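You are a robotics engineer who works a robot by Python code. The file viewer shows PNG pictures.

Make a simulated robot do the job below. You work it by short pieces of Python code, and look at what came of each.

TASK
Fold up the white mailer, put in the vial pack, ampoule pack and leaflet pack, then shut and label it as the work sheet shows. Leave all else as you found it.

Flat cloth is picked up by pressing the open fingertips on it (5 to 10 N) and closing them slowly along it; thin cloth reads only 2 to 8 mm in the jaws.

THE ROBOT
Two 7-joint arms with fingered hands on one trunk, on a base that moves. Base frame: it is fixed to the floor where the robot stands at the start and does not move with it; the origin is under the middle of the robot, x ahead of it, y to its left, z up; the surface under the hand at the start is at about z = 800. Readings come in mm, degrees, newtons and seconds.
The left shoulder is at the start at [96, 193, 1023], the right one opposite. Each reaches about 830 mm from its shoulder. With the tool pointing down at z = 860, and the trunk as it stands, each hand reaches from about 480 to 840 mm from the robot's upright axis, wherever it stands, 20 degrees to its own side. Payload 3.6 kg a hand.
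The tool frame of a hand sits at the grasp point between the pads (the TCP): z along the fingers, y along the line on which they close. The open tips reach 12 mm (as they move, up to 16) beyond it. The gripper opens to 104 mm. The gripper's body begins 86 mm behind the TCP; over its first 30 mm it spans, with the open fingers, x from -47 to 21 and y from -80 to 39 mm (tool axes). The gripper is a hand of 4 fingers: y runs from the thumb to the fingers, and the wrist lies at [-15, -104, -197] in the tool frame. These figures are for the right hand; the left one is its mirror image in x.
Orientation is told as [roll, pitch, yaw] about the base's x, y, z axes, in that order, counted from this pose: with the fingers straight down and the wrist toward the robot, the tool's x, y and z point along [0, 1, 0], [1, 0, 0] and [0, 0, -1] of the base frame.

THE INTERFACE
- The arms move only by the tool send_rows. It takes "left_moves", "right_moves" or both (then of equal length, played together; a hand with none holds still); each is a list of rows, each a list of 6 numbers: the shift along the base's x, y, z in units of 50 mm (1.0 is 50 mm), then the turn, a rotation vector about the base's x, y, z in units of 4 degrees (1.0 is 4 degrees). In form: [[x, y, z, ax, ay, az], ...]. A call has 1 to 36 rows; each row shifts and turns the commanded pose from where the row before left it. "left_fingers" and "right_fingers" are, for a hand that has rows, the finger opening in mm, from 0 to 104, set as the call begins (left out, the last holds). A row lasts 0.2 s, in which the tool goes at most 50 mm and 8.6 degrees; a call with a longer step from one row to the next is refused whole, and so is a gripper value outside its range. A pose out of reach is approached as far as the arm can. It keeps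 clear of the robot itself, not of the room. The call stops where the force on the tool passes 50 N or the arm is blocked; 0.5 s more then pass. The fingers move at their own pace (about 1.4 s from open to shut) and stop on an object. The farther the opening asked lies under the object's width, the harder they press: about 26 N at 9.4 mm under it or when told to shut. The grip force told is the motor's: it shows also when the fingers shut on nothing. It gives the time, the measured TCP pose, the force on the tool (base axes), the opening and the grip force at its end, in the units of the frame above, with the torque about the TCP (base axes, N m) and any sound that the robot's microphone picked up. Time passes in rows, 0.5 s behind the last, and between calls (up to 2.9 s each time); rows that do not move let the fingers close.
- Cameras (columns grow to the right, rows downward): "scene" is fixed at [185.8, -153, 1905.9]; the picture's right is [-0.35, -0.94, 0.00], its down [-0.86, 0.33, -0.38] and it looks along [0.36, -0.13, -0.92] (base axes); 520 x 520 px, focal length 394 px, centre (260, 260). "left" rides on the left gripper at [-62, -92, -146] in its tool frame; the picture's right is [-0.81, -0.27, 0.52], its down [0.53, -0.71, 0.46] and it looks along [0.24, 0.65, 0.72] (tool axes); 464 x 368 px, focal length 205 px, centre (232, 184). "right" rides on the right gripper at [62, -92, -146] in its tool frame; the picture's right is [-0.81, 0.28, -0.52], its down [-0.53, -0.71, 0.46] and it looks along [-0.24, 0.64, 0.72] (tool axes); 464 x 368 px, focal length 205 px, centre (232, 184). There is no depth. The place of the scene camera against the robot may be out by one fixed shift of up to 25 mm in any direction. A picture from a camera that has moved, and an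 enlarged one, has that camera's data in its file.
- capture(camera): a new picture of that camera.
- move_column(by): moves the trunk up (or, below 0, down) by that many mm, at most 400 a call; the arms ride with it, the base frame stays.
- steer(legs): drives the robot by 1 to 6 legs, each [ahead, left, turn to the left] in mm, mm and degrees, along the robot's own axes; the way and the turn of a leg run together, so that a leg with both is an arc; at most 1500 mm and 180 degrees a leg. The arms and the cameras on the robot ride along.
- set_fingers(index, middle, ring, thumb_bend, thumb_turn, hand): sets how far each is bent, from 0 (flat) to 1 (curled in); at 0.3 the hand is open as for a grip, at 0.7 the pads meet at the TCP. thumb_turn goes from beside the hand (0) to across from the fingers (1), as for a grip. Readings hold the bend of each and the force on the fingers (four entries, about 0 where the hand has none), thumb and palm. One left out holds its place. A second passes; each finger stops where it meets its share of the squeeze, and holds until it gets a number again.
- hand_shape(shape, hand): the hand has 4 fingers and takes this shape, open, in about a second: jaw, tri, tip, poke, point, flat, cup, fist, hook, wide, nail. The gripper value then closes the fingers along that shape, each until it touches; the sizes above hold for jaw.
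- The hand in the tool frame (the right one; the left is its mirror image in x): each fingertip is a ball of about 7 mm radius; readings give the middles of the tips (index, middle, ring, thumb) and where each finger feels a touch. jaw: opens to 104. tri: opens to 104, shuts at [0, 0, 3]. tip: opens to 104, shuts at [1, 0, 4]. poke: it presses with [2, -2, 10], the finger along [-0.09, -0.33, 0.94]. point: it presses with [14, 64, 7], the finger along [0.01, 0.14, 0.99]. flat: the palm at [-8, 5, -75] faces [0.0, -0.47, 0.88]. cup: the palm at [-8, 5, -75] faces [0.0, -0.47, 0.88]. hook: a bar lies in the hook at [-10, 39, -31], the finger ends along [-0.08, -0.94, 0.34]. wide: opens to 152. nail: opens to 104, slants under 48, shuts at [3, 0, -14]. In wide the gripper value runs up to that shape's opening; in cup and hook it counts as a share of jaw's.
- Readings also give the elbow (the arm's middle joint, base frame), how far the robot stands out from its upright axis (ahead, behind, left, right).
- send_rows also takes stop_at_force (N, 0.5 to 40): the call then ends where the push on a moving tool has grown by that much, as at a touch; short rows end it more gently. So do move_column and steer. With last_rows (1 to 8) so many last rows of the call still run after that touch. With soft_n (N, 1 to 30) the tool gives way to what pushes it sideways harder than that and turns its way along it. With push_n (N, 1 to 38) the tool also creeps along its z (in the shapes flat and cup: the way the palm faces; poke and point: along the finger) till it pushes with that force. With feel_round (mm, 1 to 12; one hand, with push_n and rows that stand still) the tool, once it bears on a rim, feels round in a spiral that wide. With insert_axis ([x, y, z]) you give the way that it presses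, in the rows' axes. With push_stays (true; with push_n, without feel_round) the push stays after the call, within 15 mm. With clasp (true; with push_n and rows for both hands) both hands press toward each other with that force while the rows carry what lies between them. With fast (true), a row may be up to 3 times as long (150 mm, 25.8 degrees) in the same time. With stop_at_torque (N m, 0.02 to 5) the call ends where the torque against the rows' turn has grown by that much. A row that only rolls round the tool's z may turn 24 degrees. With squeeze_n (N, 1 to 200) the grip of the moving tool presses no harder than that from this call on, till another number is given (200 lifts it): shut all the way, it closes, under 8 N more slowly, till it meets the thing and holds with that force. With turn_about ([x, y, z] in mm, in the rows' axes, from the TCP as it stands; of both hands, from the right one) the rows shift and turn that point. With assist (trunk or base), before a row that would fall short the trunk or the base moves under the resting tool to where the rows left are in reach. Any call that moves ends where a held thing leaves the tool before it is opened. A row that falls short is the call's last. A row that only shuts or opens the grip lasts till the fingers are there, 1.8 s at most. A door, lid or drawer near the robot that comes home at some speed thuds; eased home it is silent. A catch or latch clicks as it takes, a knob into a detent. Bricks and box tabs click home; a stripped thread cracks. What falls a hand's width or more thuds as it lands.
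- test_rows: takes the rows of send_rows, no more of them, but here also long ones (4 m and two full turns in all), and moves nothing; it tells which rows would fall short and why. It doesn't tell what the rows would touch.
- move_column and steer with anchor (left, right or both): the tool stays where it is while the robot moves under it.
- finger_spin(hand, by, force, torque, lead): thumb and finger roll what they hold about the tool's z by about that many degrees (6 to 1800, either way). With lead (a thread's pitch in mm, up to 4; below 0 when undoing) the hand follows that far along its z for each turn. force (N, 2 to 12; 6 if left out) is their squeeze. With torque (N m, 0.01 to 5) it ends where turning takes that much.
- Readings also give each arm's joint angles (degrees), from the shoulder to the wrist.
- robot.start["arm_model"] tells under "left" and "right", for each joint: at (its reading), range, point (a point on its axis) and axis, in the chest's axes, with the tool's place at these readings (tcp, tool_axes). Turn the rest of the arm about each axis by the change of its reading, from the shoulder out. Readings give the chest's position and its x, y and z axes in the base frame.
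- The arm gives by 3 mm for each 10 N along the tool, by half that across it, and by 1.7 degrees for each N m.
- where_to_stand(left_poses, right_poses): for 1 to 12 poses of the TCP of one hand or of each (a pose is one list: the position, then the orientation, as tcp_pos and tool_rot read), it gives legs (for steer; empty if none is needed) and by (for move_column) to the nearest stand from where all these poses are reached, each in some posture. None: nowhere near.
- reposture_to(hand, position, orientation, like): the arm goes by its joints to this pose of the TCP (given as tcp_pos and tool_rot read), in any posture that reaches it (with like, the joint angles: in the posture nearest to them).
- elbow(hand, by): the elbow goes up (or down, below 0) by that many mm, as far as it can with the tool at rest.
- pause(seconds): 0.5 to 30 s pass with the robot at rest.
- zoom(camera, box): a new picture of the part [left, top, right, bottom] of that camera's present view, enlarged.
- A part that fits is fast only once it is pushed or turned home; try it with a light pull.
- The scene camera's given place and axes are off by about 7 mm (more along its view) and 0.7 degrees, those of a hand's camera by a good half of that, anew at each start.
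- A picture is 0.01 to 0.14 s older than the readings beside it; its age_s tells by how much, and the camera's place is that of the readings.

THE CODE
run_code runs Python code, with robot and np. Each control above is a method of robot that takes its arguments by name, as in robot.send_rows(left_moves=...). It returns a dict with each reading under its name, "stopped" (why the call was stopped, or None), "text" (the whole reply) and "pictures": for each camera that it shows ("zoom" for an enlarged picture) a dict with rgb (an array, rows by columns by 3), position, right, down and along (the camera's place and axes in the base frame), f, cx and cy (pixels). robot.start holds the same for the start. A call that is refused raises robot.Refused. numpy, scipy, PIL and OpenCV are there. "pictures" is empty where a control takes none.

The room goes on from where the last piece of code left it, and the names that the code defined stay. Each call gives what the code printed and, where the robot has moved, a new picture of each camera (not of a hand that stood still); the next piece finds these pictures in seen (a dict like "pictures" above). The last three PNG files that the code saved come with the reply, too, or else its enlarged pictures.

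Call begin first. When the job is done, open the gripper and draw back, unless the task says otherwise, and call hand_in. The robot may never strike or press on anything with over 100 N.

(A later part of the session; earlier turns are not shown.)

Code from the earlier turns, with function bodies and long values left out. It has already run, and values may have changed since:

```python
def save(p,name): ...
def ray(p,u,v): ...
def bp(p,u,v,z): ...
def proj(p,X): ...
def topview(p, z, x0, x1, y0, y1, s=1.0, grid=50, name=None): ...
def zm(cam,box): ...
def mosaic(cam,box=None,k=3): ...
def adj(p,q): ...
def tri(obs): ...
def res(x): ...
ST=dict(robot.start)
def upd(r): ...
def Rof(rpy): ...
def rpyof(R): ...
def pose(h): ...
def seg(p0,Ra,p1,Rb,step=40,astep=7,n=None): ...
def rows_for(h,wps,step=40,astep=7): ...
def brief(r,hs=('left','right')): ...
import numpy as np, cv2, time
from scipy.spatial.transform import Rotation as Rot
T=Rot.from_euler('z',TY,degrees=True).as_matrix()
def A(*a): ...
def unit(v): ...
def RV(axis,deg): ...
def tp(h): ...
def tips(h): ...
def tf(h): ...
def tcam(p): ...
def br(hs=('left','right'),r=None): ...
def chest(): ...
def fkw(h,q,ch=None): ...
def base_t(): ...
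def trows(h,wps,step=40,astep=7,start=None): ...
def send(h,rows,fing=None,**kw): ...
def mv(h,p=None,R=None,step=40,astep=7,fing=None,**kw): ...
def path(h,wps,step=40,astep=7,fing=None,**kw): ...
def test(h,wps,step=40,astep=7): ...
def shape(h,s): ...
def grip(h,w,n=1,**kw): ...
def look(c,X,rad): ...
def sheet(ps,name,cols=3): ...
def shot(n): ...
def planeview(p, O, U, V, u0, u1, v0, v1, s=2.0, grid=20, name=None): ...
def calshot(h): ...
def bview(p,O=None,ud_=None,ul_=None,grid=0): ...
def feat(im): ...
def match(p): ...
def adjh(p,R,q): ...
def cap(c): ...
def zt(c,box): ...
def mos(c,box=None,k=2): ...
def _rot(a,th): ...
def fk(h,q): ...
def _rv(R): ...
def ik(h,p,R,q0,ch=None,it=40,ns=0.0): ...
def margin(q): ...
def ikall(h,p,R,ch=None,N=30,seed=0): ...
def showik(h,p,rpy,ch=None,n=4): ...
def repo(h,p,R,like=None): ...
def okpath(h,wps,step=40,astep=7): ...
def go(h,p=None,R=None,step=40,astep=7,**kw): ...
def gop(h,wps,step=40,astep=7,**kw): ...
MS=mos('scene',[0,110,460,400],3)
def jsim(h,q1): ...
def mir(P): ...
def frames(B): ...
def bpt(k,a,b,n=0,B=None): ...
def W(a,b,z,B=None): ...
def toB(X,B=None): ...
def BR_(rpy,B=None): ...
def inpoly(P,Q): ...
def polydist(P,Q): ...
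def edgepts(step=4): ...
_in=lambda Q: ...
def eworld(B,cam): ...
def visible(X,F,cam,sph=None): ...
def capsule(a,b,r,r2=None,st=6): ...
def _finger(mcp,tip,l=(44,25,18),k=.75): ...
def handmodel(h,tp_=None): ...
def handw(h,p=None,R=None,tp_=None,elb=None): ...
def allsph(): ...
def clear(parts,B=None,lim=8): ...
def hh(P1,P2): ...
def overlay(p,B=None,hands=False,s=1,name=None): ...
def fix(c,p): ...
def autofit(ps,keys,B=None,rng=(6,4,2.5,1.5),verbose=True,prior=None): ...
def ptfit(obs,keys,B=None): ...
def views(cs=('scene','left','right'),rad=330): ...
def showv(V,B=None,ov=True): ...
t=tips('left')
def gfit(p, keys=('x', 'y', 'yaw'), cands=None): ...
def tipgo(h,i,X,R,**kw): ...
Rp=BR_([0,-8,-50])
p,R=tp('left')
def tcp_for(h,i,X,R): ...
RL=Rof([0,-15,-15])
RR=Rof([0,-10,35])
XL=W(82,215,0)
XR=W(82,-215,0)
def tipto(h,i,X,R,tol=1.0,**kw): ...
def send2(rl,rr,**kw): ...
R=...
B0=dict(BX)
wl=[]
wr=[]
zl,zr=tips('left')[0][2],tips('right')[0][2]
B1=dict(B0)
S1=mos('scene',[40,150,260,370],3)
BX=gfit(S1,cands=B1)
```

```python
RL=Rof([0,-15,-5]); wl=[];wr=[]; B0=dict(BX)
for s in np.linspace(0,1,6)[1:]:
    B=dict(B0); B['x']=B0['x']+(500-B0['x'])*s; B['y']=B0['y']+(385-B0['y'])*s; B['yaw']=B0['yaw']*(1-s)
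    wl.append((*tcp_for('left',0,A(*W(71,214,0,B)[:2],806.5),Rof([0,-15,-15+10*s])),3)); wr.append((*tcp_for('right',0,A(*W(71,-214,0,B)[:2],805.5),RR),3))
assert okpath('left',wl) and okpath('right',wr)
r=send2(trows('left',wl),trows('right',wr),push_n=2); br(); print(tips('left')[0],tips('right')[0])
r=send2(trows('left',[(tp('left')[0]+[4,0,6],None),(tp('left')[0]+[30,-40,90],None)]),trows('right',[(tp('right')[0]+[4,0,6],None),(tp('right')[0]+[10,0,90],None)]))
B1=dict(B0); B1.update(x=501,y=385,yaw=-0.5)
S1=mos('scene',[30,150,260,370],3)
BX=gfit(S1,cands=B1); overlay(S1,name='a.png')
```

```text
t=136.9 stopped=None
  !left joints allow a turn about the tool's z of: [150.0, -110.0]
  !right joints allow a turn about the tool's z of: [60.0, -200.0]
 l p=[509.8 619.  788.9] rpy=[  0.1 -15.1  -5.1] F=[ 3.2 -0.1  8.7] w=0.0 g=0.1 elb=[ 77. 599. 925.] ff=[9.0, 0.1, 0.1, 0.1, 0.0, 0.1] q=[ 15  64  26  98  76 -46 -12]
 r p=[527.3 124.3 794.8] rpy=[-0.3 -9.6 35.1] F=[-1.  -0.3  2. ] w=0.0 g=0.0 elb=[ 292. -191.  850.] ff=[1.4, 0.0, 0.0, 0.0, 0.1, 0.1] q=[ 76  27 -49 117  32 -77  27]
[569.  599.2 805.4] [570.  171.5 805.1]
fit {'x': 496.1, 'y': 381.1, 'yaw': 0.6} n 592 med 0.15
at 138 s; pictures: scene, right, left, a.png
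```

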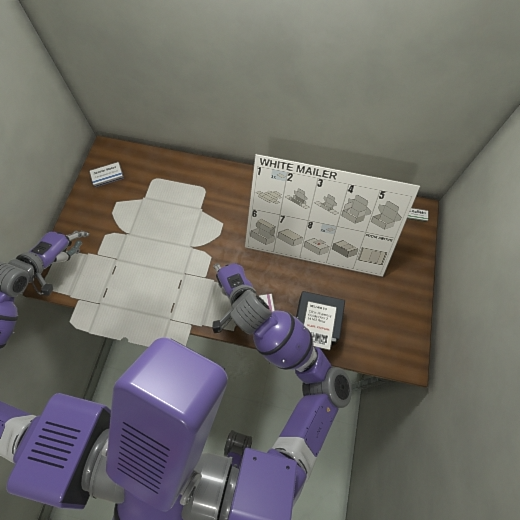

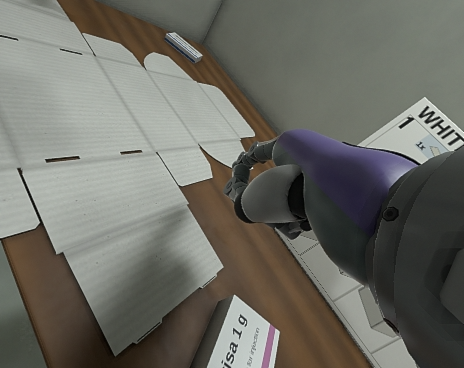

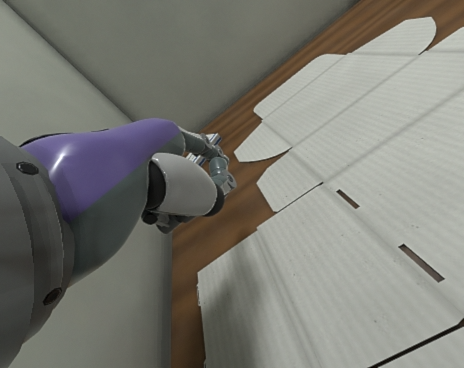

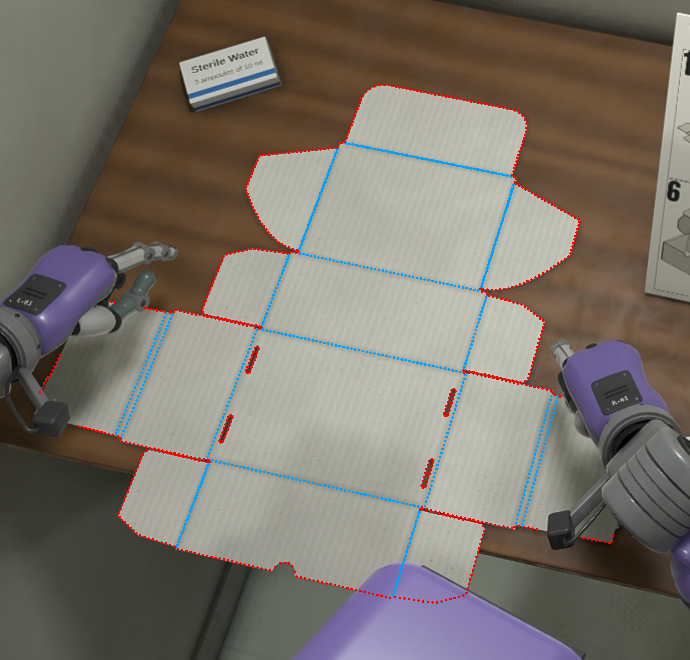

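```python
go('left',[540,430,900],[0,-5,-60]); shape('left','jaw')
go('right',[520,60,950],[0,-20,35])
t0=ST['clock']; upd(robot.steer(legs=[[-80,0,0]])); print(base_t(),ST['clock']-t0); br()
def pin(h,X,R,F=10,up=25):
    R=Rof(R) if np.shape(R)==(3,) else R
    tl=np.array(ST[h+'_fingertips'])@R.T; low=tl[:,2].min()
    p=A(X[0],X[1],BX['z']+1+7-low)
    go(h,p+[0,0,up],R)
    if np.linalg.norm(tp(h)[0]-p-[0,0,up])>1.2: mv(h,p+[0,0,up],R)
    go(h,p+[0,0,7],R,step=10)
    r=mv(h,p-[0,0,8],R,step=2,stop_at_force=3)
    assert r['stopped'],'no touch'
    ax=[float(x) for x in A(0,0,-1)]
    r=send(h,[[0.]*6]*6,push_n=F,push_stays=True); br(h); print(toB(tips(h)))
pin('left',W(18,0,0),BR_([0,-1,-88]))
```

```text
(array([-82.6, 125.6]), -0.7999999999999972) 1.3000000000000114
t=144.3 stopped=None
 l p=[464.7 429.5 900.5] rpy=[ -0.2  -5.2 -60.3] F=[0.2 0.2 0.2] w=101.7 g=0.1 elb=[160. 574. 962.] ff=[0.0, 0.1, 0.0, 0.0, 0.0, 0.0] q=[ 84  59 -22  90  97 -87 -40]
 r p=[438.8  56.8 950.4] rpy=[  0.1 -19.8  34.8] F=[ 0.5 -0.5  0.2] w=0.0 g=0.2 elb=[ 224. -238.  901.] ff=[0.1, 0.0, 0.0, 0.1, 0.0, 0.0] q=[ 85  35 -30 130  50 -85  26]
t=151.2 stopped=None
  !left joints allow a turn about the tool's z of: [40.0, -250.0]
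 l p=[514.6 380.3 812.5] rpy=[ -0.1  -2.  -87.5] F=[-2.8  0.4 10.2] w=97.9 g=0.2 elb=[245. 498. 944.] ff=[0.0, 8.3, 0.0, 0.0, 1.7, 0.0] q=[ 94  39 -34  61  90 -97 -74]
[[ 14.9 -59.3   9.1]
 [ 31.9 -59.5   8.3]
 [ 46.7 -60.7  12.1]
 [ 17.4  58.7   7.4]]
at 152 s; pictures: scene, right, left
```

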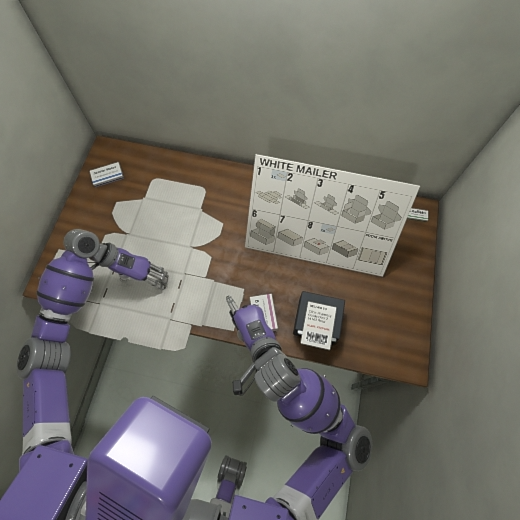

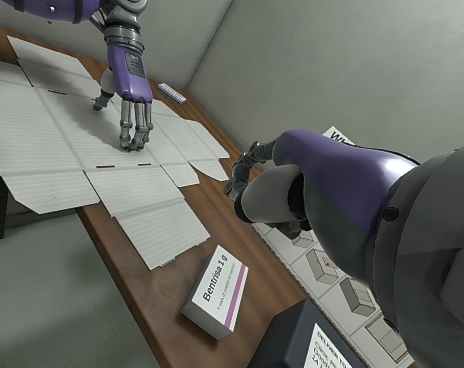

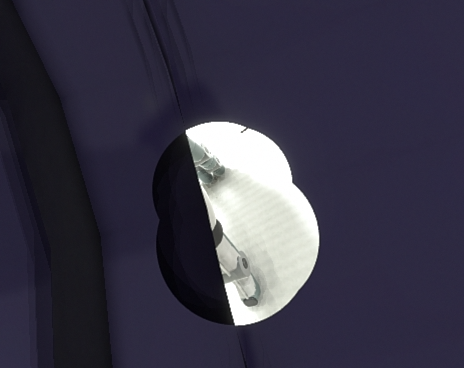

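```python
def other(h): return 'left' if h=='right' else 'right'
def chk(h,wps,Bs=None,lim=6,tp_=None,q0=None):
    q=np.array(ST[h+'_joint angles']) if q0 is None else q0; O=handw(other(h))
    for i,w in enumerate(wps):
        q,n=ik(h,w[0],w[1],q,ns=5); e=fkw(h,q)[2][3]; P=handw(h,w[0],w[1],tp_,e)
        print(i,'err%.0f'%n,q.round().astype(int),'elb',e.round(),clear(P,Bs[i] if Bs else None,lim),hh(P,O))
def Bw(B=None,**kw): return {**(B or BX),**kw}
def fwp(th,r=68,b=-25,n=-8.5,pit=None,yaw=45):
    B=Bw(F=th); pit=pit if pit is not None else np.interp(th,[0,60,120],[-62,-55,-45])
    return tcp_for('right',0,bpt('F',-69.5-r,b,n,B),BR_([0,pit,yaw])),B
R_=BR_([0,-62,45])
pre=[tcp_for('right',0,W(-150,-120,90),BR_([0,-40,45])),tcp_for('right',0,W(-200,-70,20),R_),tcp_for('right',0,W(-190,-60,-25),R_),tcp_for('right',0,W(-138,-25,-25),R_)]
arc=[fwp(t) for t in range(0,131,10)]
chk('right',pre+[a[0] for a in arc],[BX]*4+[a[1] for a in arc])
print(okpath('right',pre+[a[0] for a in arc]))
```

```text
0 err0 [ 53  23 -54 142   1 -58  28] elb [ 115. -175.  779.] {} (162, 'index', 'index')
1 err0 [ 19   9 -47 117 -42   0  37] elb [ -59. -101.  749.] {} (163, 'index', 'fore')
2 err0 [ 17   3 -41 106 -43  11  35] elb [-69. -69. 750.] {} (184, 'index', 'fore')
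3 err0 [ 27  -3 -41  96 -43   9  36] elb [-16. -36. 744.] {'index-F': -1.1} (146, 'index', 'index')
4 err0 [ 28  -1 -44  99 -42   5  37] elb [ -9. -44. 743.] {'index-F': -7.8, 'ring-F': 2.1, 'ring-FR': -0.0, 'palm-FR': 3.3} (143, 'index', 'index')
5 err0 [ 31   1 -47 102 -42  -1  39] elb [  2. -57. 741.] {'index-F': -6.8, 'ring-F': 3.8, 'ring-FR': 2.1, 'palm-FR': 5.2} (140, 'index', 'fore')
6 err0 [ 34   4 -51 106 -40  -7  41] elb [ 18. -69. 741.] {'index-F': -8.3, 'ring-F': 5.8, 'ring-FR': 4.3} (131, 'index', 'fore')
7 err0 [ 38   6 -54 108 -38 -13  41] elb [ 37. -79. 743.] {'index-F': -6.8} (124, 'index', 'fore')
8 err0 [ 41   7 -56 110 -34 -18  42] elb [ 57. -87. 746.] {'index-F': -4.6} (117, 'index', 'fore')
9 err0 [ 45   8 -58 112 -31 -22  42] elb [ 76. -92. 750.] {'index-F': -2.2} (111, 'index', 'fore')
10 err0 [ 49   9 -59 112 -28 -26  41] elb [ 95. -96. 755.] {'index-F': 0.2} (106, 'index', 'fore')
11 err0 [ 53   9 -60 113 -23 -30  41] elb [115. -99. 762.] {'index-F': 0.5} (96, 'index', 'index')
12 err0 [ 57  10 -61 113 -20 -33  41] elb [ 133. -101.  770.] {'index-F': 0.5} (84, 'index', 'index')
13 err0 [ 60  10 -61 112 -16 -35  40] elb [ 150. -102.  778.] {'index-F': 0.5} (72, 'index', 'index')
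14 err0 [ 63  10 -61 111 -12 -37  40] elb [ 164. -104.  786.] {'index-F': 0.5} (60, 'index', 'index')
15 err0 [ 66  10 -62 110  -9 -38  40] elb [ 177. -104.  794.] {'index-F': 0.5} (49, 'index', 'index')
16 err0 [ 68  11 -62 108  -6 -39  40] elb [ 188. -105.  802.] {'index-F': 0.5} (39, 'index', 'index')
17 err0 [ 69  10 -62 105  -6 -37  40] elb [ 192. -104.  804.] {'index-F': 0.5, 'ring-F': 4.2} (31, 'index', 'index')
True
at 152 s; pictures: scene
```

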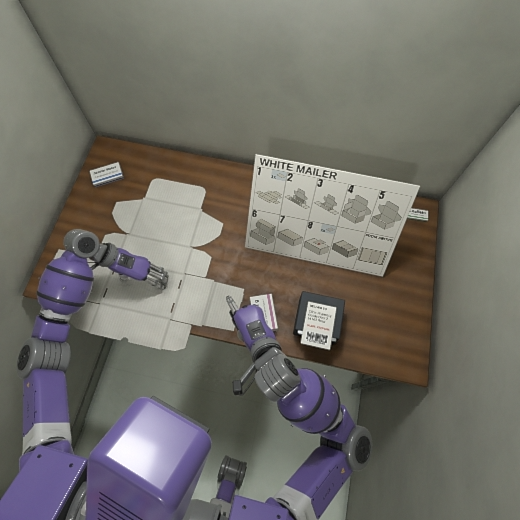

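```python
R_=BR_([0,-62,40])
pre=[tcp_for('right',0,W(-120,-150,120),BR_([0,-35,45])),tcp_for('right',0,W(-190,-70,30),BR_([0,-55,42])),tcp_for('right',0,W(-185,-60,-28),R_),tcp_for('right',0,W(-143,-25,-28),R_)]
gop('right',pre,step=25,astep=5); br('right'); print(toB(tips('right')[0]))
arc=[fwp(t,r=74,yaw=40)[0] for t in range(0,61,10)]
gop('right',arc,step=6); br(); print(toB(tips('right')[0]),ST['right_torque'])
upd(robot.pause(seconds=1)); br()
V=views(('scene','right')); B1=autofit(V,['x','y','yaw','F'],Bw(F=62)); showv(V,B1)
```

```text
t=157.3 stopped=None
  !right joints allow a turn about the tool's z of: [80.0, -140.0]
 r p=[342.4 325.1 719.4] rpy=[ -0.1 -62.4  40.8] F=[-0.3  0.5  0.4] w=0.0 g=0.1 elb=[  97. -105.  759.] ff=[0.1, 0.1, 0.0, 0.0, 0.1, 0.0] q=[ 51  11 -76  95 -92 -36 107]
[-140.9  -24.7  -27.1]
t=162.2 stopped=None
  !right joints allow a turn about the tool's z of: [60.0, -150.0]
 l p=[515.6 381.3 817. ] rpy=[  0.2  -2.1 -87.4] F=[ 1.6 -0.8  9.9] w=99.7 g=0.2 elb=[243. 498. 946.] ff=[0.1, 7.9, 0.0, 0.1, 2.4, 0.1] q=[ 95  39 -34  61  90 -98 -74]
 r p=[360.6 319.2 809.9] rpy=[ -0.4 -55.   41. ] F=[-4.1 -0.9 -1.4] w=0.0 g=0.1 elb=[ 143. -112.  776.] ff=[4.6, 0.0, 0.1, 0.0, 0.0, 0.0] q=[ 59  12 -73 114 -44 -42  65]
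[-117.5  -26.2   59.1] [-0.15, -0.12, 0.16]
t=163.2 stopped=None
 l p=[515.6 381.3 816.8] rpy=[  0.1  -2.1 -87.4] F=[ 0.6 -0.1  9.9] w=99.8 g=0.0 elb=[243. 498. 946.] ff=[0.0, 8.0, 0.0, 0.0, 2.3, 0.1] q=[ 95  39 -34  61  90 -98 -74]
 r p=[361.1 319.1 809.5] rpy=[ -0.5 -55.   41.1] F=[-3.3  0.8 -1.8] w=96.2 g=0.0 elb=[ 145. -114.  779.] ff=[4.0, 0.0, 0.1, 0.0, 0.0, 0.0] q=[ 60  13 -74 114 -44 -42  66]
fit {'x': 497.2, 'y': 381.1, 'yaw': 0.6, 'F': 60.4} n 486 med 0.3
at 163 s; pictures: scene, right, left, v0.png, v1.png
```

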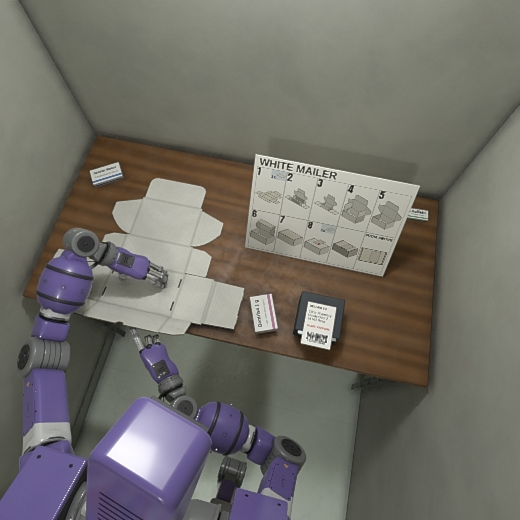

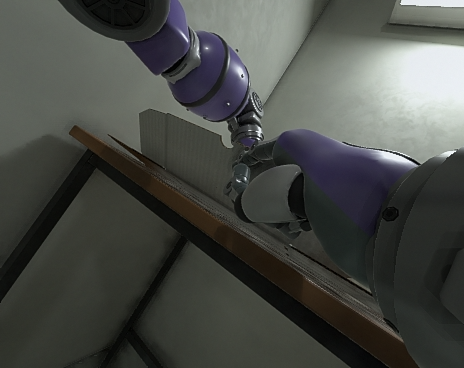

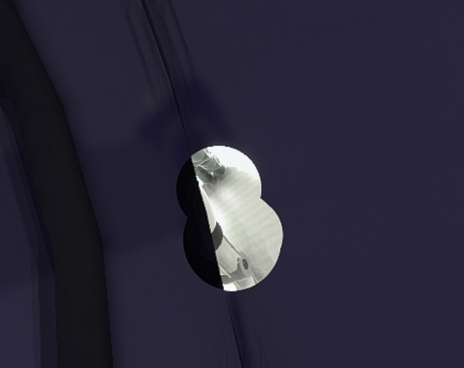

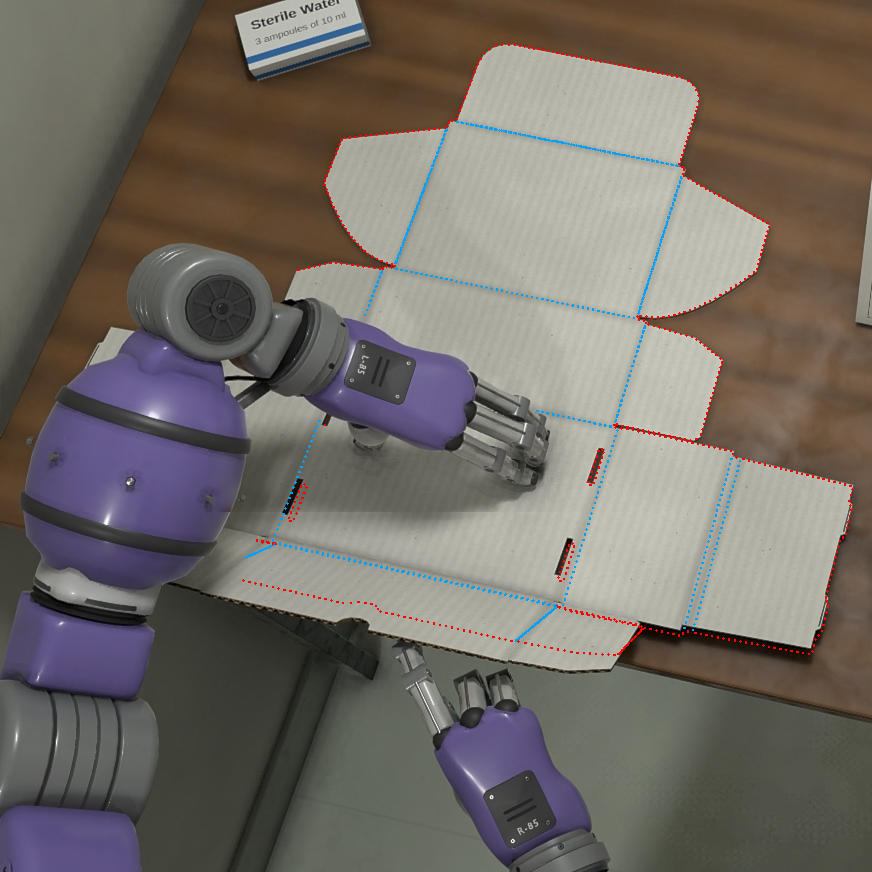

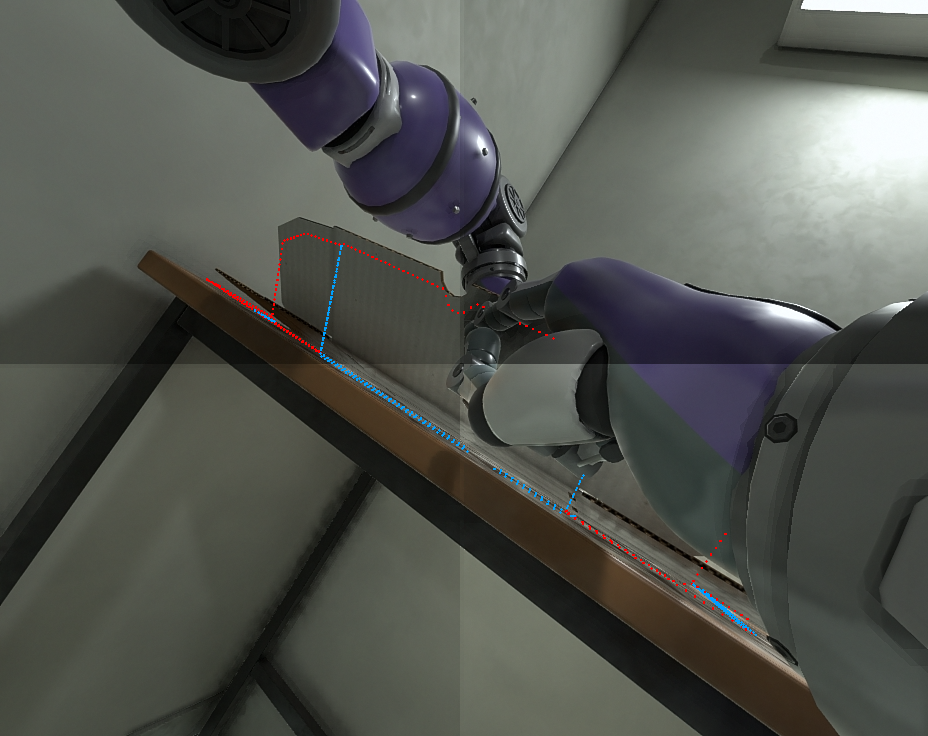

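```python
B1=autofit(V,['x','y','z','yaw','pitch','F','B'],Bw(F=48,pitch=6,z=809,B=6),rng=(10,6,3,1.5))
r=send('left',[[0.]*6]*8,push_n=24,push_stays=True); br(); print(toB(tips('left')))
V=views(('scene','right')); B1=autofit(V,['x','y','z','yaw','pitch','F','B'],Bw(F=58,pitch=1,z=803,B=1),rng=(10,6,3,1.5))
for t in (50,40,30,20,10):
    go('right',*fwp(t,r=74,yaw=40,pit=-55)[0],step=6); print(t,tf('right').round(1),ST['right_finger forces'][0],toB(tips('right')[0]))
    if ST['right_finger forces'][0]<0.25: break
V=views(('scene','right')); B1=autofit(V,['x','y','yaw','F'],Bw(F=t+5),rng=(10,6,3,1.5)); showv(V,B1)
```

```text
Traceback (most recent call last):
  File "code37", line 2, in <module>
    B1=autofit(V,['x','y','z','yaw','pitch','F','B'],Bw(F=48,pitch=6,z=809,B=6),rng=(10,6,3,1.5))
                                                     ~~^^^^^^^^^^^^^^^^^^^^^^^^
  File "code35", line 8, in Bw
    def Bw(B=None,**kw): return {**(B or BX),**kw}
                                ^^^^^^^^^^^^^^^^^^
TypeError: 'int' object is not a mapping
at 163 s; pictures: none, as the robot has not moved
```

```python
def Bw(_B=None,**kw): return {**(_B or BX),**kw}
B1=autofit(V,['x','y','z','yaw','pitch','F','B'],Bw(F=48,pitch=6,z=809,B=6),rng=(10,6,3,1.5))
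r=send('left',[[0.]*6]*8,push_n=24,push_stays=True); br(); print(toB(tips('left')))
V=views(('scene','right')); B1=autofit(V,['x','y','z','yaw','pitch','F','B'],Bw(F=58,pitch=1,z=803,B=1),rng=(10,6,3,1.5))
for t in (50,40,30,20,10):
    go('right',*fwp(t,r=74,yaw=40,pit=-55)[0],step=6); print(t,tf('right').round(1),ST['right_finger forces'][0],toB(tips('right')[0]))
    if ST['right_finger forces'][0]<0.25: break
V=views(('scene','right')); B1=autofit(V,['x','y','yaw','F'],Bw(F=t+5),rng=(10,6,3,1.5)); showv(V,B1)
```

```text
fit {'x': 498.3, 'y': 381.2, 'z': 809.7, 'yaw': 0.7, 'pitch': 7.6, 'F': 40.1, 'B': 7.7} n 757 med 0.21
t=165.1 stopped=None
  !left joints allow a turn about the tool's z of: [40.0, -240.0]
 l p=[516.4 379.8 810.4] rpy=[  0.6  -3.2 -87.5] F=[ 0.4  2.8 23.7] w=99.5 g=0.0 elb=[239. 495. 942.] ff=[0.1, 18.6, 0.1, 0.1, 5.1, 0.1] q=[ 94  39 -34  61  91 -97 -75]
 r p=[360.6 318.8 809.2] rpy=[ -0.2 -54.5  40.9] F=[-2.7 -0.7 -3.6] w=0.1 g=0.1 elb=[ 146. -113.  776.] ff=[3.4, 0.0, 0.0, 0.0, 0.1, 0.0] q=[ 60  13 -74 114 -44 -43  66]
[[ 16.7 -59.8   8.2]
 [ 33.8 -60.    7.6]
 [ 48.6 -61.1  11.6]
 [ 19.1  62.9   6.7]]
fit {'x': 497.1, 'y': 381.0, 'z': 802.4, 'yaw': 0.7, 'pitch': -0.4, 'F': 59.2, 'B': -0.6} n 683 med 0.13
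50 [-2.8 -0.8 -1.1] 2.2 [-121.8  -24.1   54.5]
40 [ 0.2 -0.3 -1.8] 0.4 [-133.2  -28.2   36.5]
30 [-0.4  0.3  0.5] 0.0 [-136.   -22.2   29.9]
fit {'x': 497.0, 'y': 380.9, 'yaw': 0.7, 'F': 32.8} n 630 med 0.23
at 169 s; pictures: scene, right, left, v0.png, v1.png
```

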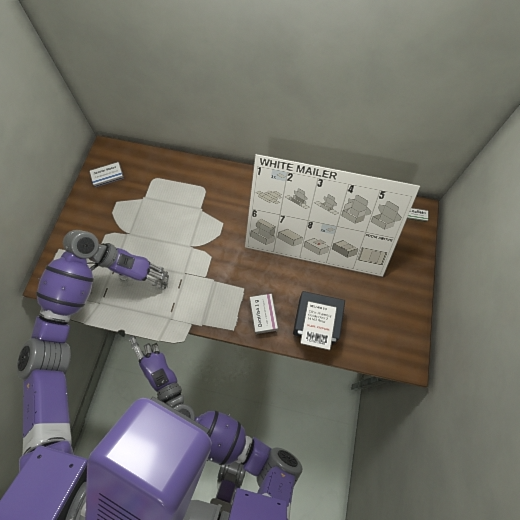

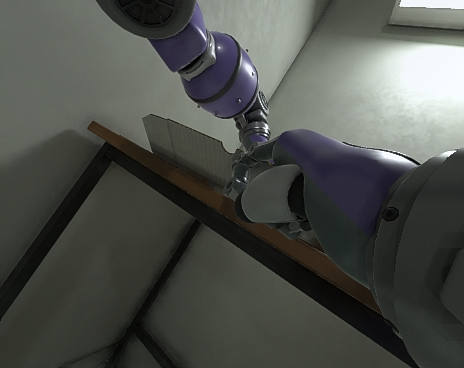

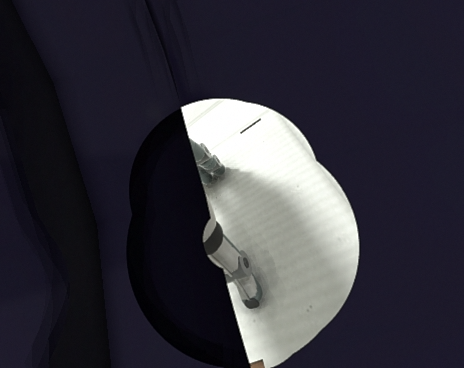

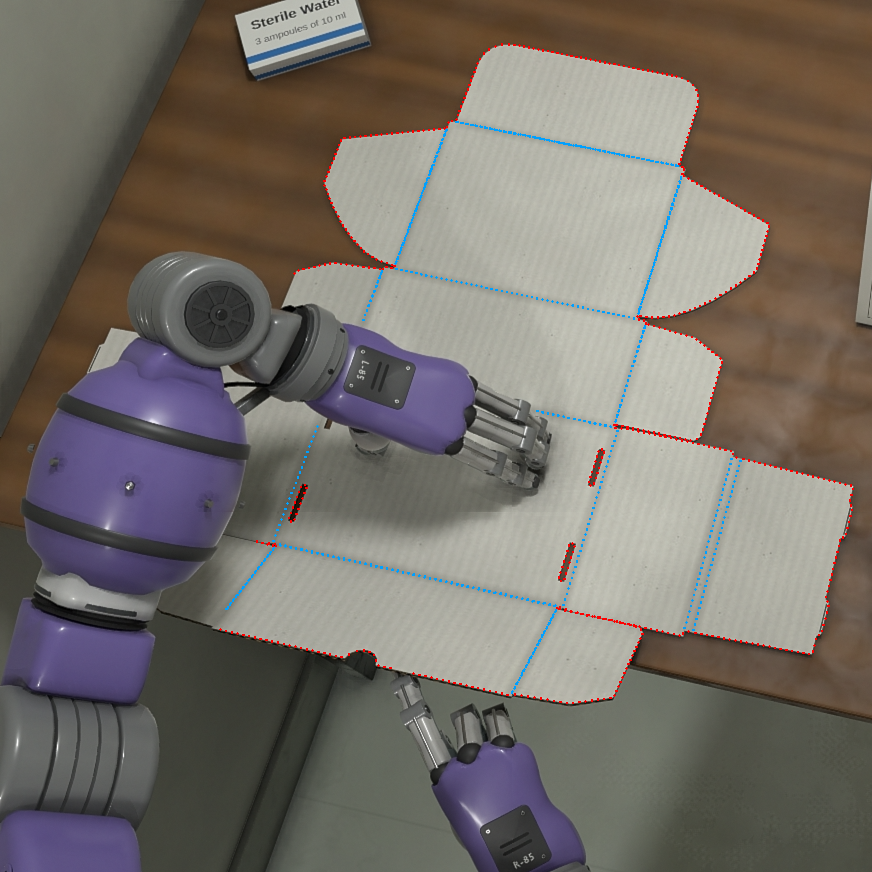

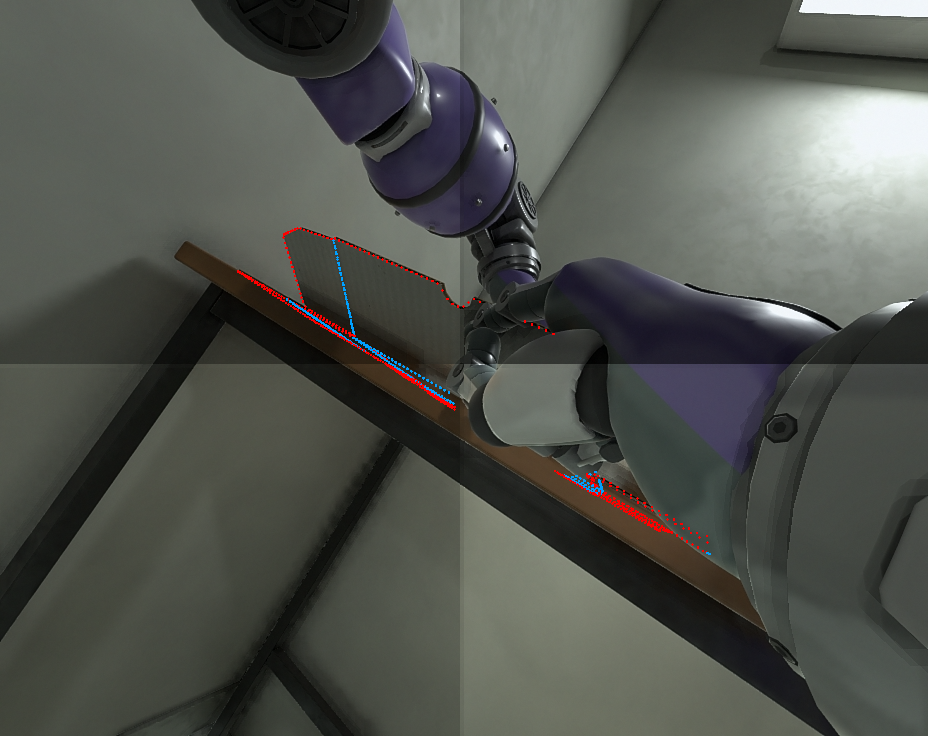

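```python
BX=Bw(B1,z=802.4,pitch=0,B=0)
CMD={'left':None,'right':None}
def cp(h):
    if CMD[h] is not None: return CMD[h]
    p,R=tp(h); F=tf(h)
    if np.linalg.norm(F)>2.5: z=R[:,2]; p=p-(0.15*F+0.15*z*(z@F))
    return p,R
def _acc(h,c,rows,r,kw):
    if r['stopped'] or any(k in kw for k in('push_n','soft_n','assist','turn_about','last_rows')) or 'out of reach' in r['text']: CMD[h]=None; return
    p,R=c
    for w in rows: p=p+T.T@(A(*w[:3])*50); R=Rot.from_rotvec(T.T@A(*w[3:])*4,degrees=True).as_matrix()@R
    CMD[h]=(p,R)
def trows(h,wps,step=40,astep=7,start=None):
    p,R=start or cp(h); rows=[]
    for w in wps:
        q,Q=w[0],w[1]; n=w[2] if len(w)>2 else None
        if Q is None: Q=R
        elif np.shape(Q)==(3,): Q=Rof(Q)
        q=p if q is None else np.array(q,float)
        rows+=seg(T@p,T@R,T@q,T@Q,step,astep,n); p,R=q,Q
    return rows
def send(h,rows,fing=None,**kw):
    for i in range(0,len(rows),36):
        a={h+'_moves':rows[i:i+36]}; c=cp(h)
        if fing is not None and i==0: a[h+'_fingers']=float(fing)
        r=upd(robot.send_rows(**a,**kw)); _acc(h,c,rows[i:i+36],r,kw)
        if r['stopped'] or 'out of reach' in r['text']: break
    return r
def send2(rl,rr,**kw):
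    n=max(len(rl),len(rr)); rl=rl+[[0.]*6]*(n-len(rl)); rr=rr+[[0.]*6]*(n-len(rr))
    for i in range(0,n,36):
        cl,cr=cp('left'),cp('right')
        r=upd(robot.send_rows(left_moves=rl[i:i+36],right_moves=rr[i:i+36],**kw)); _acc('left',cl,rl[i:i+36],r,kw); _acc('right',cr,rr[i:i+36],r,kw)
        if r['stopped'] or 'out of reach' in r['text']: break
    return r
def wait(s=0.6): return upd(robot.pause(seconds=s))
def sync(*hs):
    wait(0.7)
    for h in hs: CMD[h]=tp(h)
def tipto(h,i,X,R,tol=0.8,**kw):
    go(h,*tcp_for(h,i,X,R),**kw); sync(h)
    if np.linalg.norm(tips(h)[i]-X)>tol: mv(h,*tcp_for(h,i,X,R))
def drive(*legs):
    r=upd(robot.steer(legs=[list(map(float,l)) for l in legs])); CMD.update(left=None,right=None); print('base',base_t(),r['stopped']); return r
def column(by,**kw):
    r=upd(robot.move_column(by=by,**kw)); CMD.update(left=None,right=None); return r
def repo(h,p,R,like=None):
    R=Rof(R) if np.shape(R)==(3,) else R
    kw={} if like is None else dict(like=[float(x) for x in like]); CMD[h]=None
    return upd(robot.reposture_to(hand=h,position=[float(x) for x in T@np.array(p,float)],orientation=[float(x) for x in rpyof(T@R)],**kw))
sync('right')
gop('right',[fwp(t,r=72,yaw=40)[0] for t in list(range(40,111,10))+[112]],step=6); wait(); br(); print(toB(tips('right')[0]),cp('right')[0])
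V=views(('scene','right')); B1=autofit(V,['x','y','yaw','F'],Bw(F=110),rng=(8,5,3,1.5))
gop('right',[fwp(t,r=72,yaw=40)[0] for t in (100,90,80,70,60)],step=8); br('right')
V=views(('scene','right')); B1=autofit(V,['x','y','yaw','F'],Bw(F=78),rng=(14,8,5,3,1.5)); showv(V,B1)
```

```text
t=175.1 stopped=None
 l p=[515.  380.3 811.5] rpy=[  0.5  -3.3 -87.4] F=[-0.5  3.5 23.3] w=99.8 g=0.1 elb=[242. 495. 943.] ff=[0.0, 19.5, 0.0, 0.0, 3.8, 0.0] q=[ 94  39 -34  61  91 -97 -75]
 r p=[422.  316.2 827. ] rpy=[ -0.1 -46.6  40.5] F=[-2.2  0.1  1.2] w=0.0 g=0.1 elb=[ 210. -110.  814.] ff=[2.5, 0.1, 0.0, 0.0, 0.0, 0.0] q=[ 74  12 -72 110 -20 -47  58]
[-50.9 -24.2  71.3] [422.9 316.2 826.6]
fit {'x': 497.0, 'y': 380.7, 'yaw': 0.7, 'F': 111.1} n 641 med 0.25
t=177.4 stopped=None
  !right joints allow a turn about the tool's z of: [60.0, -160.0]
 r p=[364.6 320.5 809.3] rpy=[  0.2 -54.6  40.3] F=[-0.5 -0.1 -0.1] w=0.0 g=0.1 elb=[ 145. -108.  776.] ff=[0.1, 0.0, 0.0, 0.0, 0.1, 0.0] q=[ 60  12 -73 114 -43 -42  65]
fit {'x': 497.0, 'y': 380.8, 'yaw': 0.7, 'F': 73.2} n 663 med 0.23
at 177 s; pictures: scene, right, v0.png, v1.png
```

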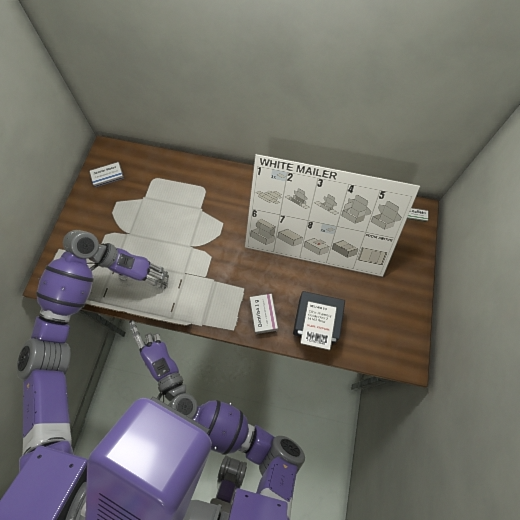

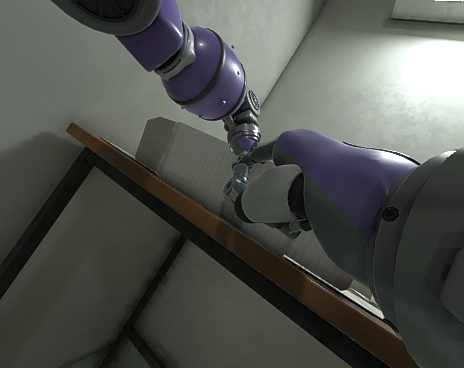

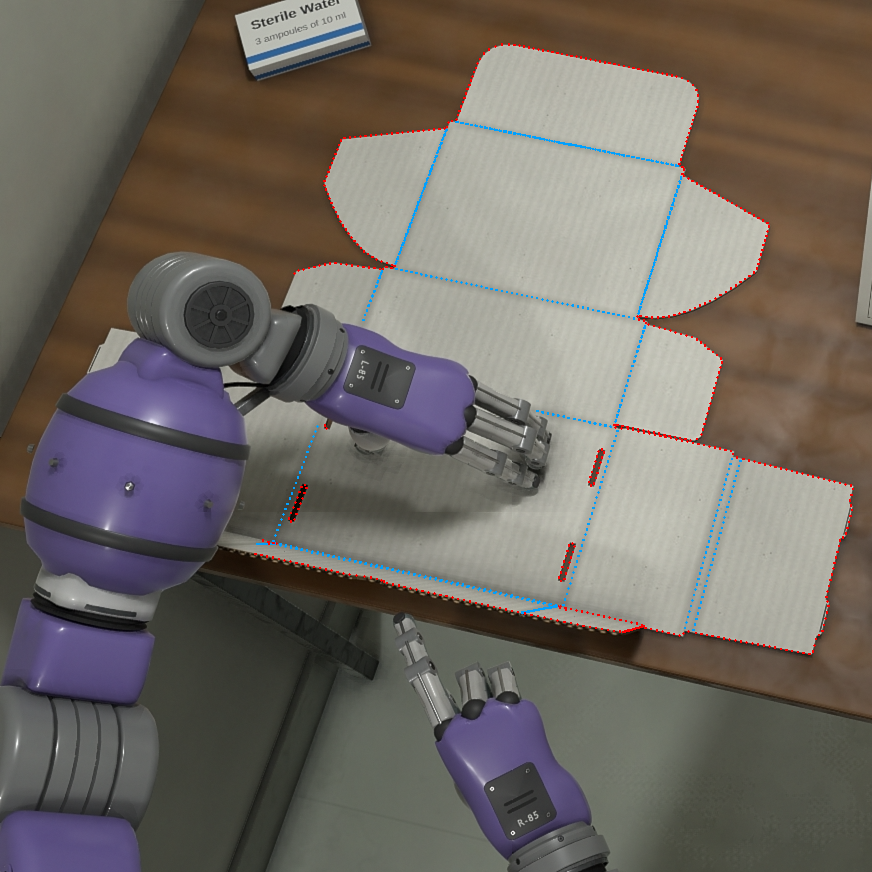

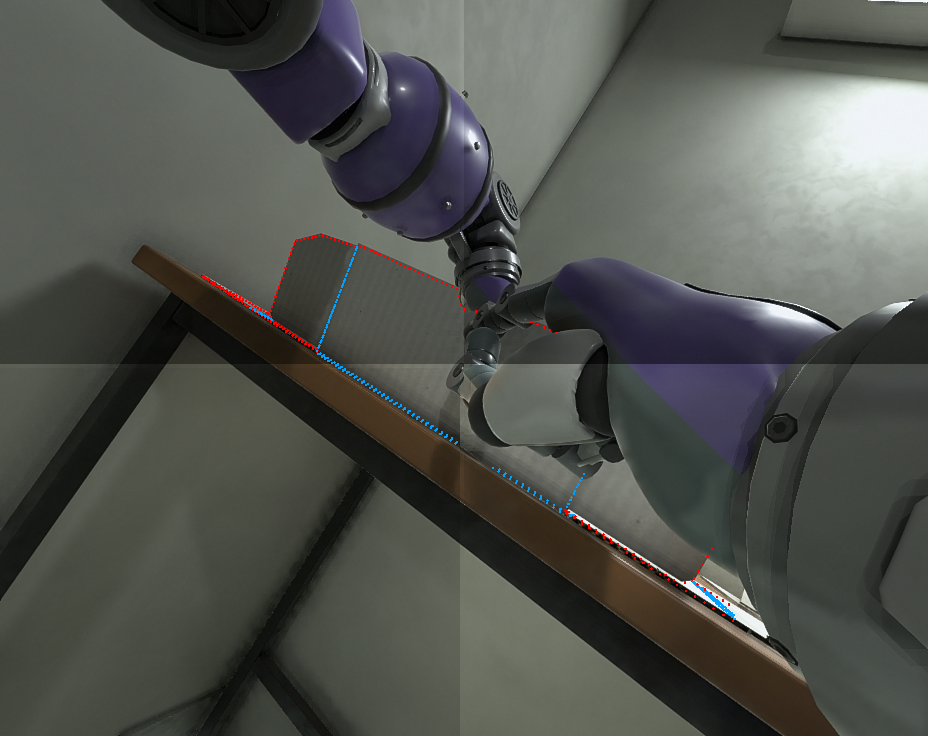

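```python
BX=Bw(B1)
print(clear(handw('left'),Bw(F=131),10))
arc=[fwp(t,r=72,yaw=35,pit=np.interp(t,[60,130],[-55,-38])) for t in (70,80,90,100,110,120,126,130)]
chk('right',[a[0] for a in arc[-3:]],[a[1] for a in arc[-3:]])
gop('right',[a[0] for a in arc],step=6); wait(); br()
V=views(('scene','right')); B1=autofit(V,['x','y','yaw','F'],Bw(F=129),rng=(8,5,3,1.5))
gop('right',[a[0] for a in arc[::-1]],step=8); br('right')
V=views(('scene','right')); B1=autofit(V,['x','y','yaw','F'],Bw(F=88),rng=(14,8,5,3,1.5)); showv(V,B1)
```

```text
{'index-base': 1.2, 'index-table': 4.6, 'middle-base': 0.6, 'middle-table': 4.0, 'ring-base': 4.6, 'ring-table': 8.0, 'thumb-base': -1.1, 'thumb-F': 8.9, 'thumb-table': 2.3}
0 err0 [ 74   7 -70 110 -15 -58  53] elb [212. -86. 819.] {'index-F': 0.5} (35, 'index', 'index')
1 err0 [ 76   7 -69 109 -12 -58  52] elb [217. -85. 823.] {'index-F': 0.5} (30, 'index', 'index')
2 err0 [ 76   7 -69 108 -11 -59  52] elb [221. -85. 826.] {'index-F': 0.5} (26, 'index', 'index')
t=181.4 stopped=None
 l p=[514.9 380.3 811.2] rpy=[  0.6  -3.  -87.5] F=[ 0.   4.  22.8] w=99.5 g=0.1 elb=[242. 495. 943.] ff=[0.0, 18.5, 0.0, 0.1, 4.4, 0.1] q=[ 94  39 -34  61  91 -97 -75]
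 r p=[434.5 316.1 824.1] rpy=[ -0.1 -38.1  35.9] F=[-2.5  0.1  2.3] w=0.0 g=0.1 elb=[216. -81. 823.] ff=[3.6, 0.0, 0.1, 0.0, 0.0, 0.0] q=[ 75   6 -68 109 -10 -58  50]
fit {'x': 497.0, 'y': 380.7, 'yaw': 0.7, 'F': 127.8} n 655 med 0.24
t=184.3 stopped=None
  !right joints allow a turn about the tool's z of: [60.0, -140.0]
 r p=[371.3 321.1 817.5] rpy=[ -0.2 -52.2  35.6] F=[ 0.  -0.6  0.1] w=0.0 g=0.0 elb=[146. -91. 775.] ff=[0.1, 0.0, 0.1, 0.0, 0.0, 0.0] q=[ 60   9 -73 114 -42 -50  61]
fit {'x': 496.9, 'y': 380.7, 'yaw': 0.7, 'F': 89.9} n 703 med 0.22
at 184 s; pictures: scene, right, v0.png, v1.png
```

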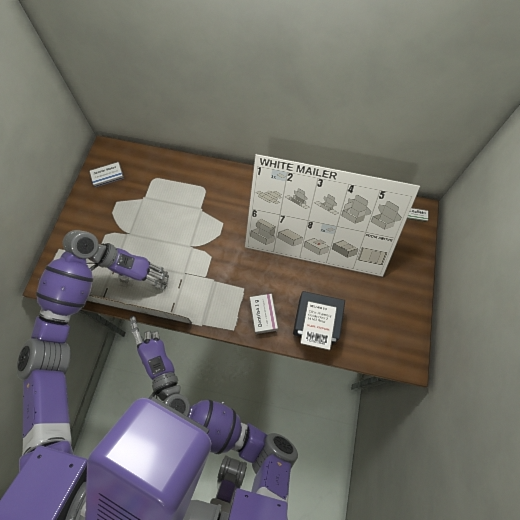

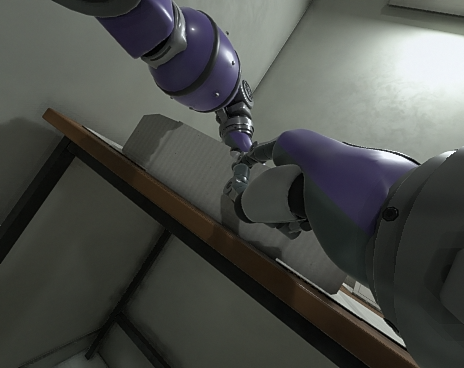

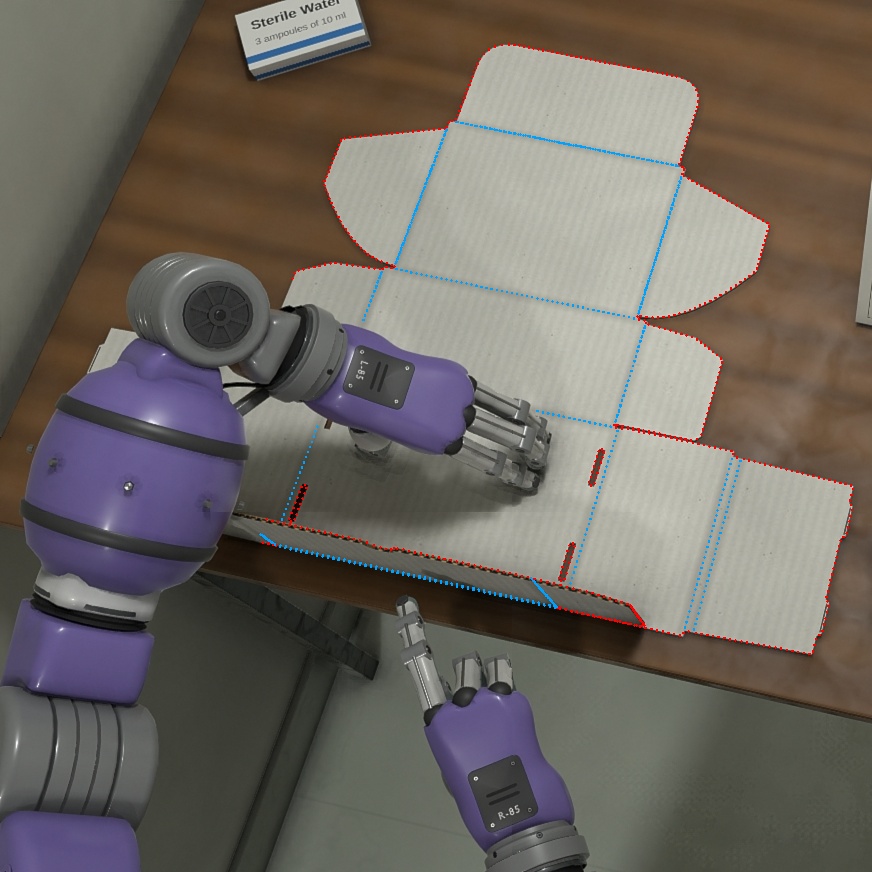

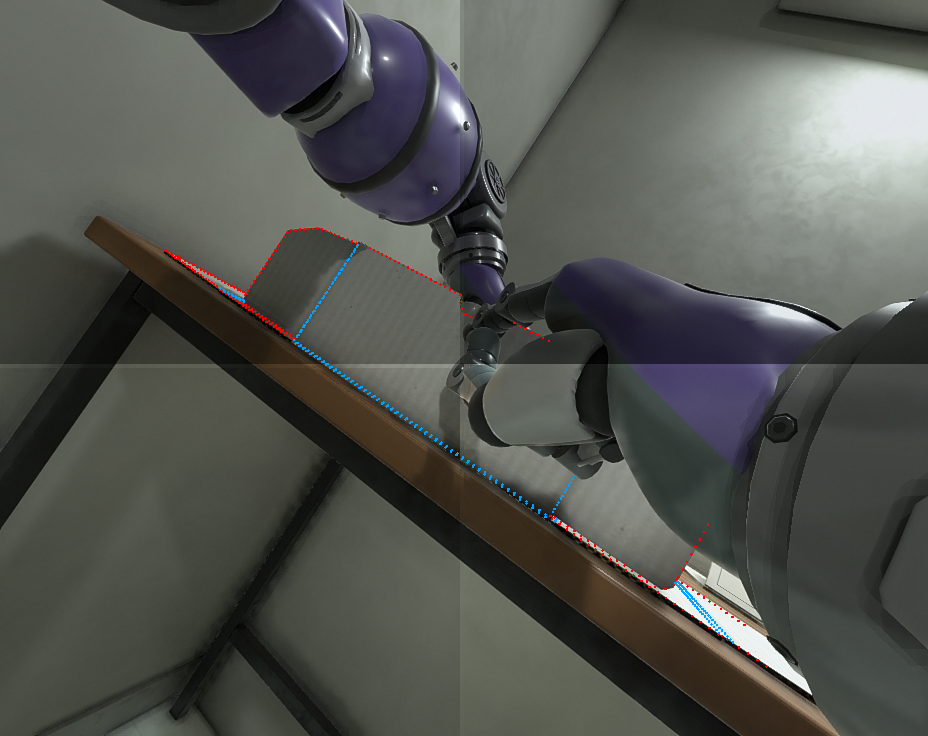

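```python
BX=Bw(B1)
gop('right',[tcp_for('right',0,W(-130,-40,130),BR_([0,-40,35])),(A(520,130,1000),Rof([0,-15,30]))]); 
p,R=tp('left'); CMD['left']=None; go('left',p+[0,0,70],R); br()
gop('left',[(A(540,400,980),BR_([0,-1,-80]))])
drive([130,0,0.5])
shape('right','nail'); grip('right',36); print(ST['right_fingertips'],ST['right_bend'])
upd(robot.set_fingers(thumb_bend=0.3,thumb_turn=0.1,hand='right')); print(ST['right_fingertips'],ST['right_bend']); br()
print(tri([(MS,proj(MS,A(1038,169,800))),(V[0],(0,0))]) if 0 else '')
showik('right',W(365,-50,-5),BR_([0,0,25])); showik('left',W(-5,0,10),BR_([0,-1,-85]));
```

```text
t=188.5 stopped=None
  !left joints allow a turn about the tool's z of: [30.0, -240.0]
 l p=[516.  382.8 875.3] rpy=[ -0.2  -1.3 -87.3] F=[ 0.3 -0.1 -0.7] w=98.5 g=0.1 elb=[255. 497. 972.] ff=[0.0, 0.0, 0.0, 0.1, 0.0, 0.0] q=[ 101   39  -33   62   90 -104  -69]
 r p=[520.3 130.5 995.2] rpy=[  0.  -14.9  30. ] F=[-0.3 -0.1  0. ] w=0.0 g=0.0 elb=[ 296. -140.  960.] ff=[0.0, 0.1, 0.0, 0.1, 0.1, 0.0] q=[102  16 -39 104  43 -92  26]
base (array([ 54.1, 122.3]), -0.10000000000000142) None
[[2.1, 25.6, -13.3], [-8.4, -4.5, -47.0], [-25.6, -6.8, -55.7], [0.8, -26.9, -15.2]] [0.67, 0.93, 0.95, 0.46, 1.0]
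[[2.1, 25.6, -13.3], [-8.4, -4.5, -47.0], [-25.6, -6.8, -55.7], [14.8, -47.4, 1.1]] [0.67, 0.93, 0.95, 0.34, 0.98]
t=197.3 stopped=None
 l p=[672.6 406.4 974.8] rpy=[ -0.8   1.3 -78.8] F=[-0.7  0.1  0.4] w=97.8 g=0.1 elb=[ 413.  478. 1045.] ff=[0.0, 0.1, 0.0, 0.0, 0.1, 0.0] q=[ 118   35  -35   48   85 -110  -64]
 r p=[651.9 133.5 996.9] rpy=[  0.  -14.9  30.7] F=[0.2 0.1 0.4] w=61.2 g=0.0 elb=[ 435. -139.  958.] ff=[0.0, 0.1, 0.0, 0.0, 0.0, 0.1] q=[102  16 -39 104  43 -92  26]

right [863. 335. 797.] [ 0.  0. 26.] none
left [492. 381. 812.] [  0.  -1. -84.] 
   m=34 [ 68  70 -30 109 107 -78 -56] elb [233. 602. 966.]
   m=34 [-18 108  37 109 -47  52 108] elb [ 249.  606. 1103.]
   m=34 [-28 105  49 109 128 -55 -69] elb [ 244.  610. 1084.]
   m=33 [ 64  67 -23 109 -76  81 125] elb [233. 596. 950.]
at 198 s; pictures: scene, right, left
```

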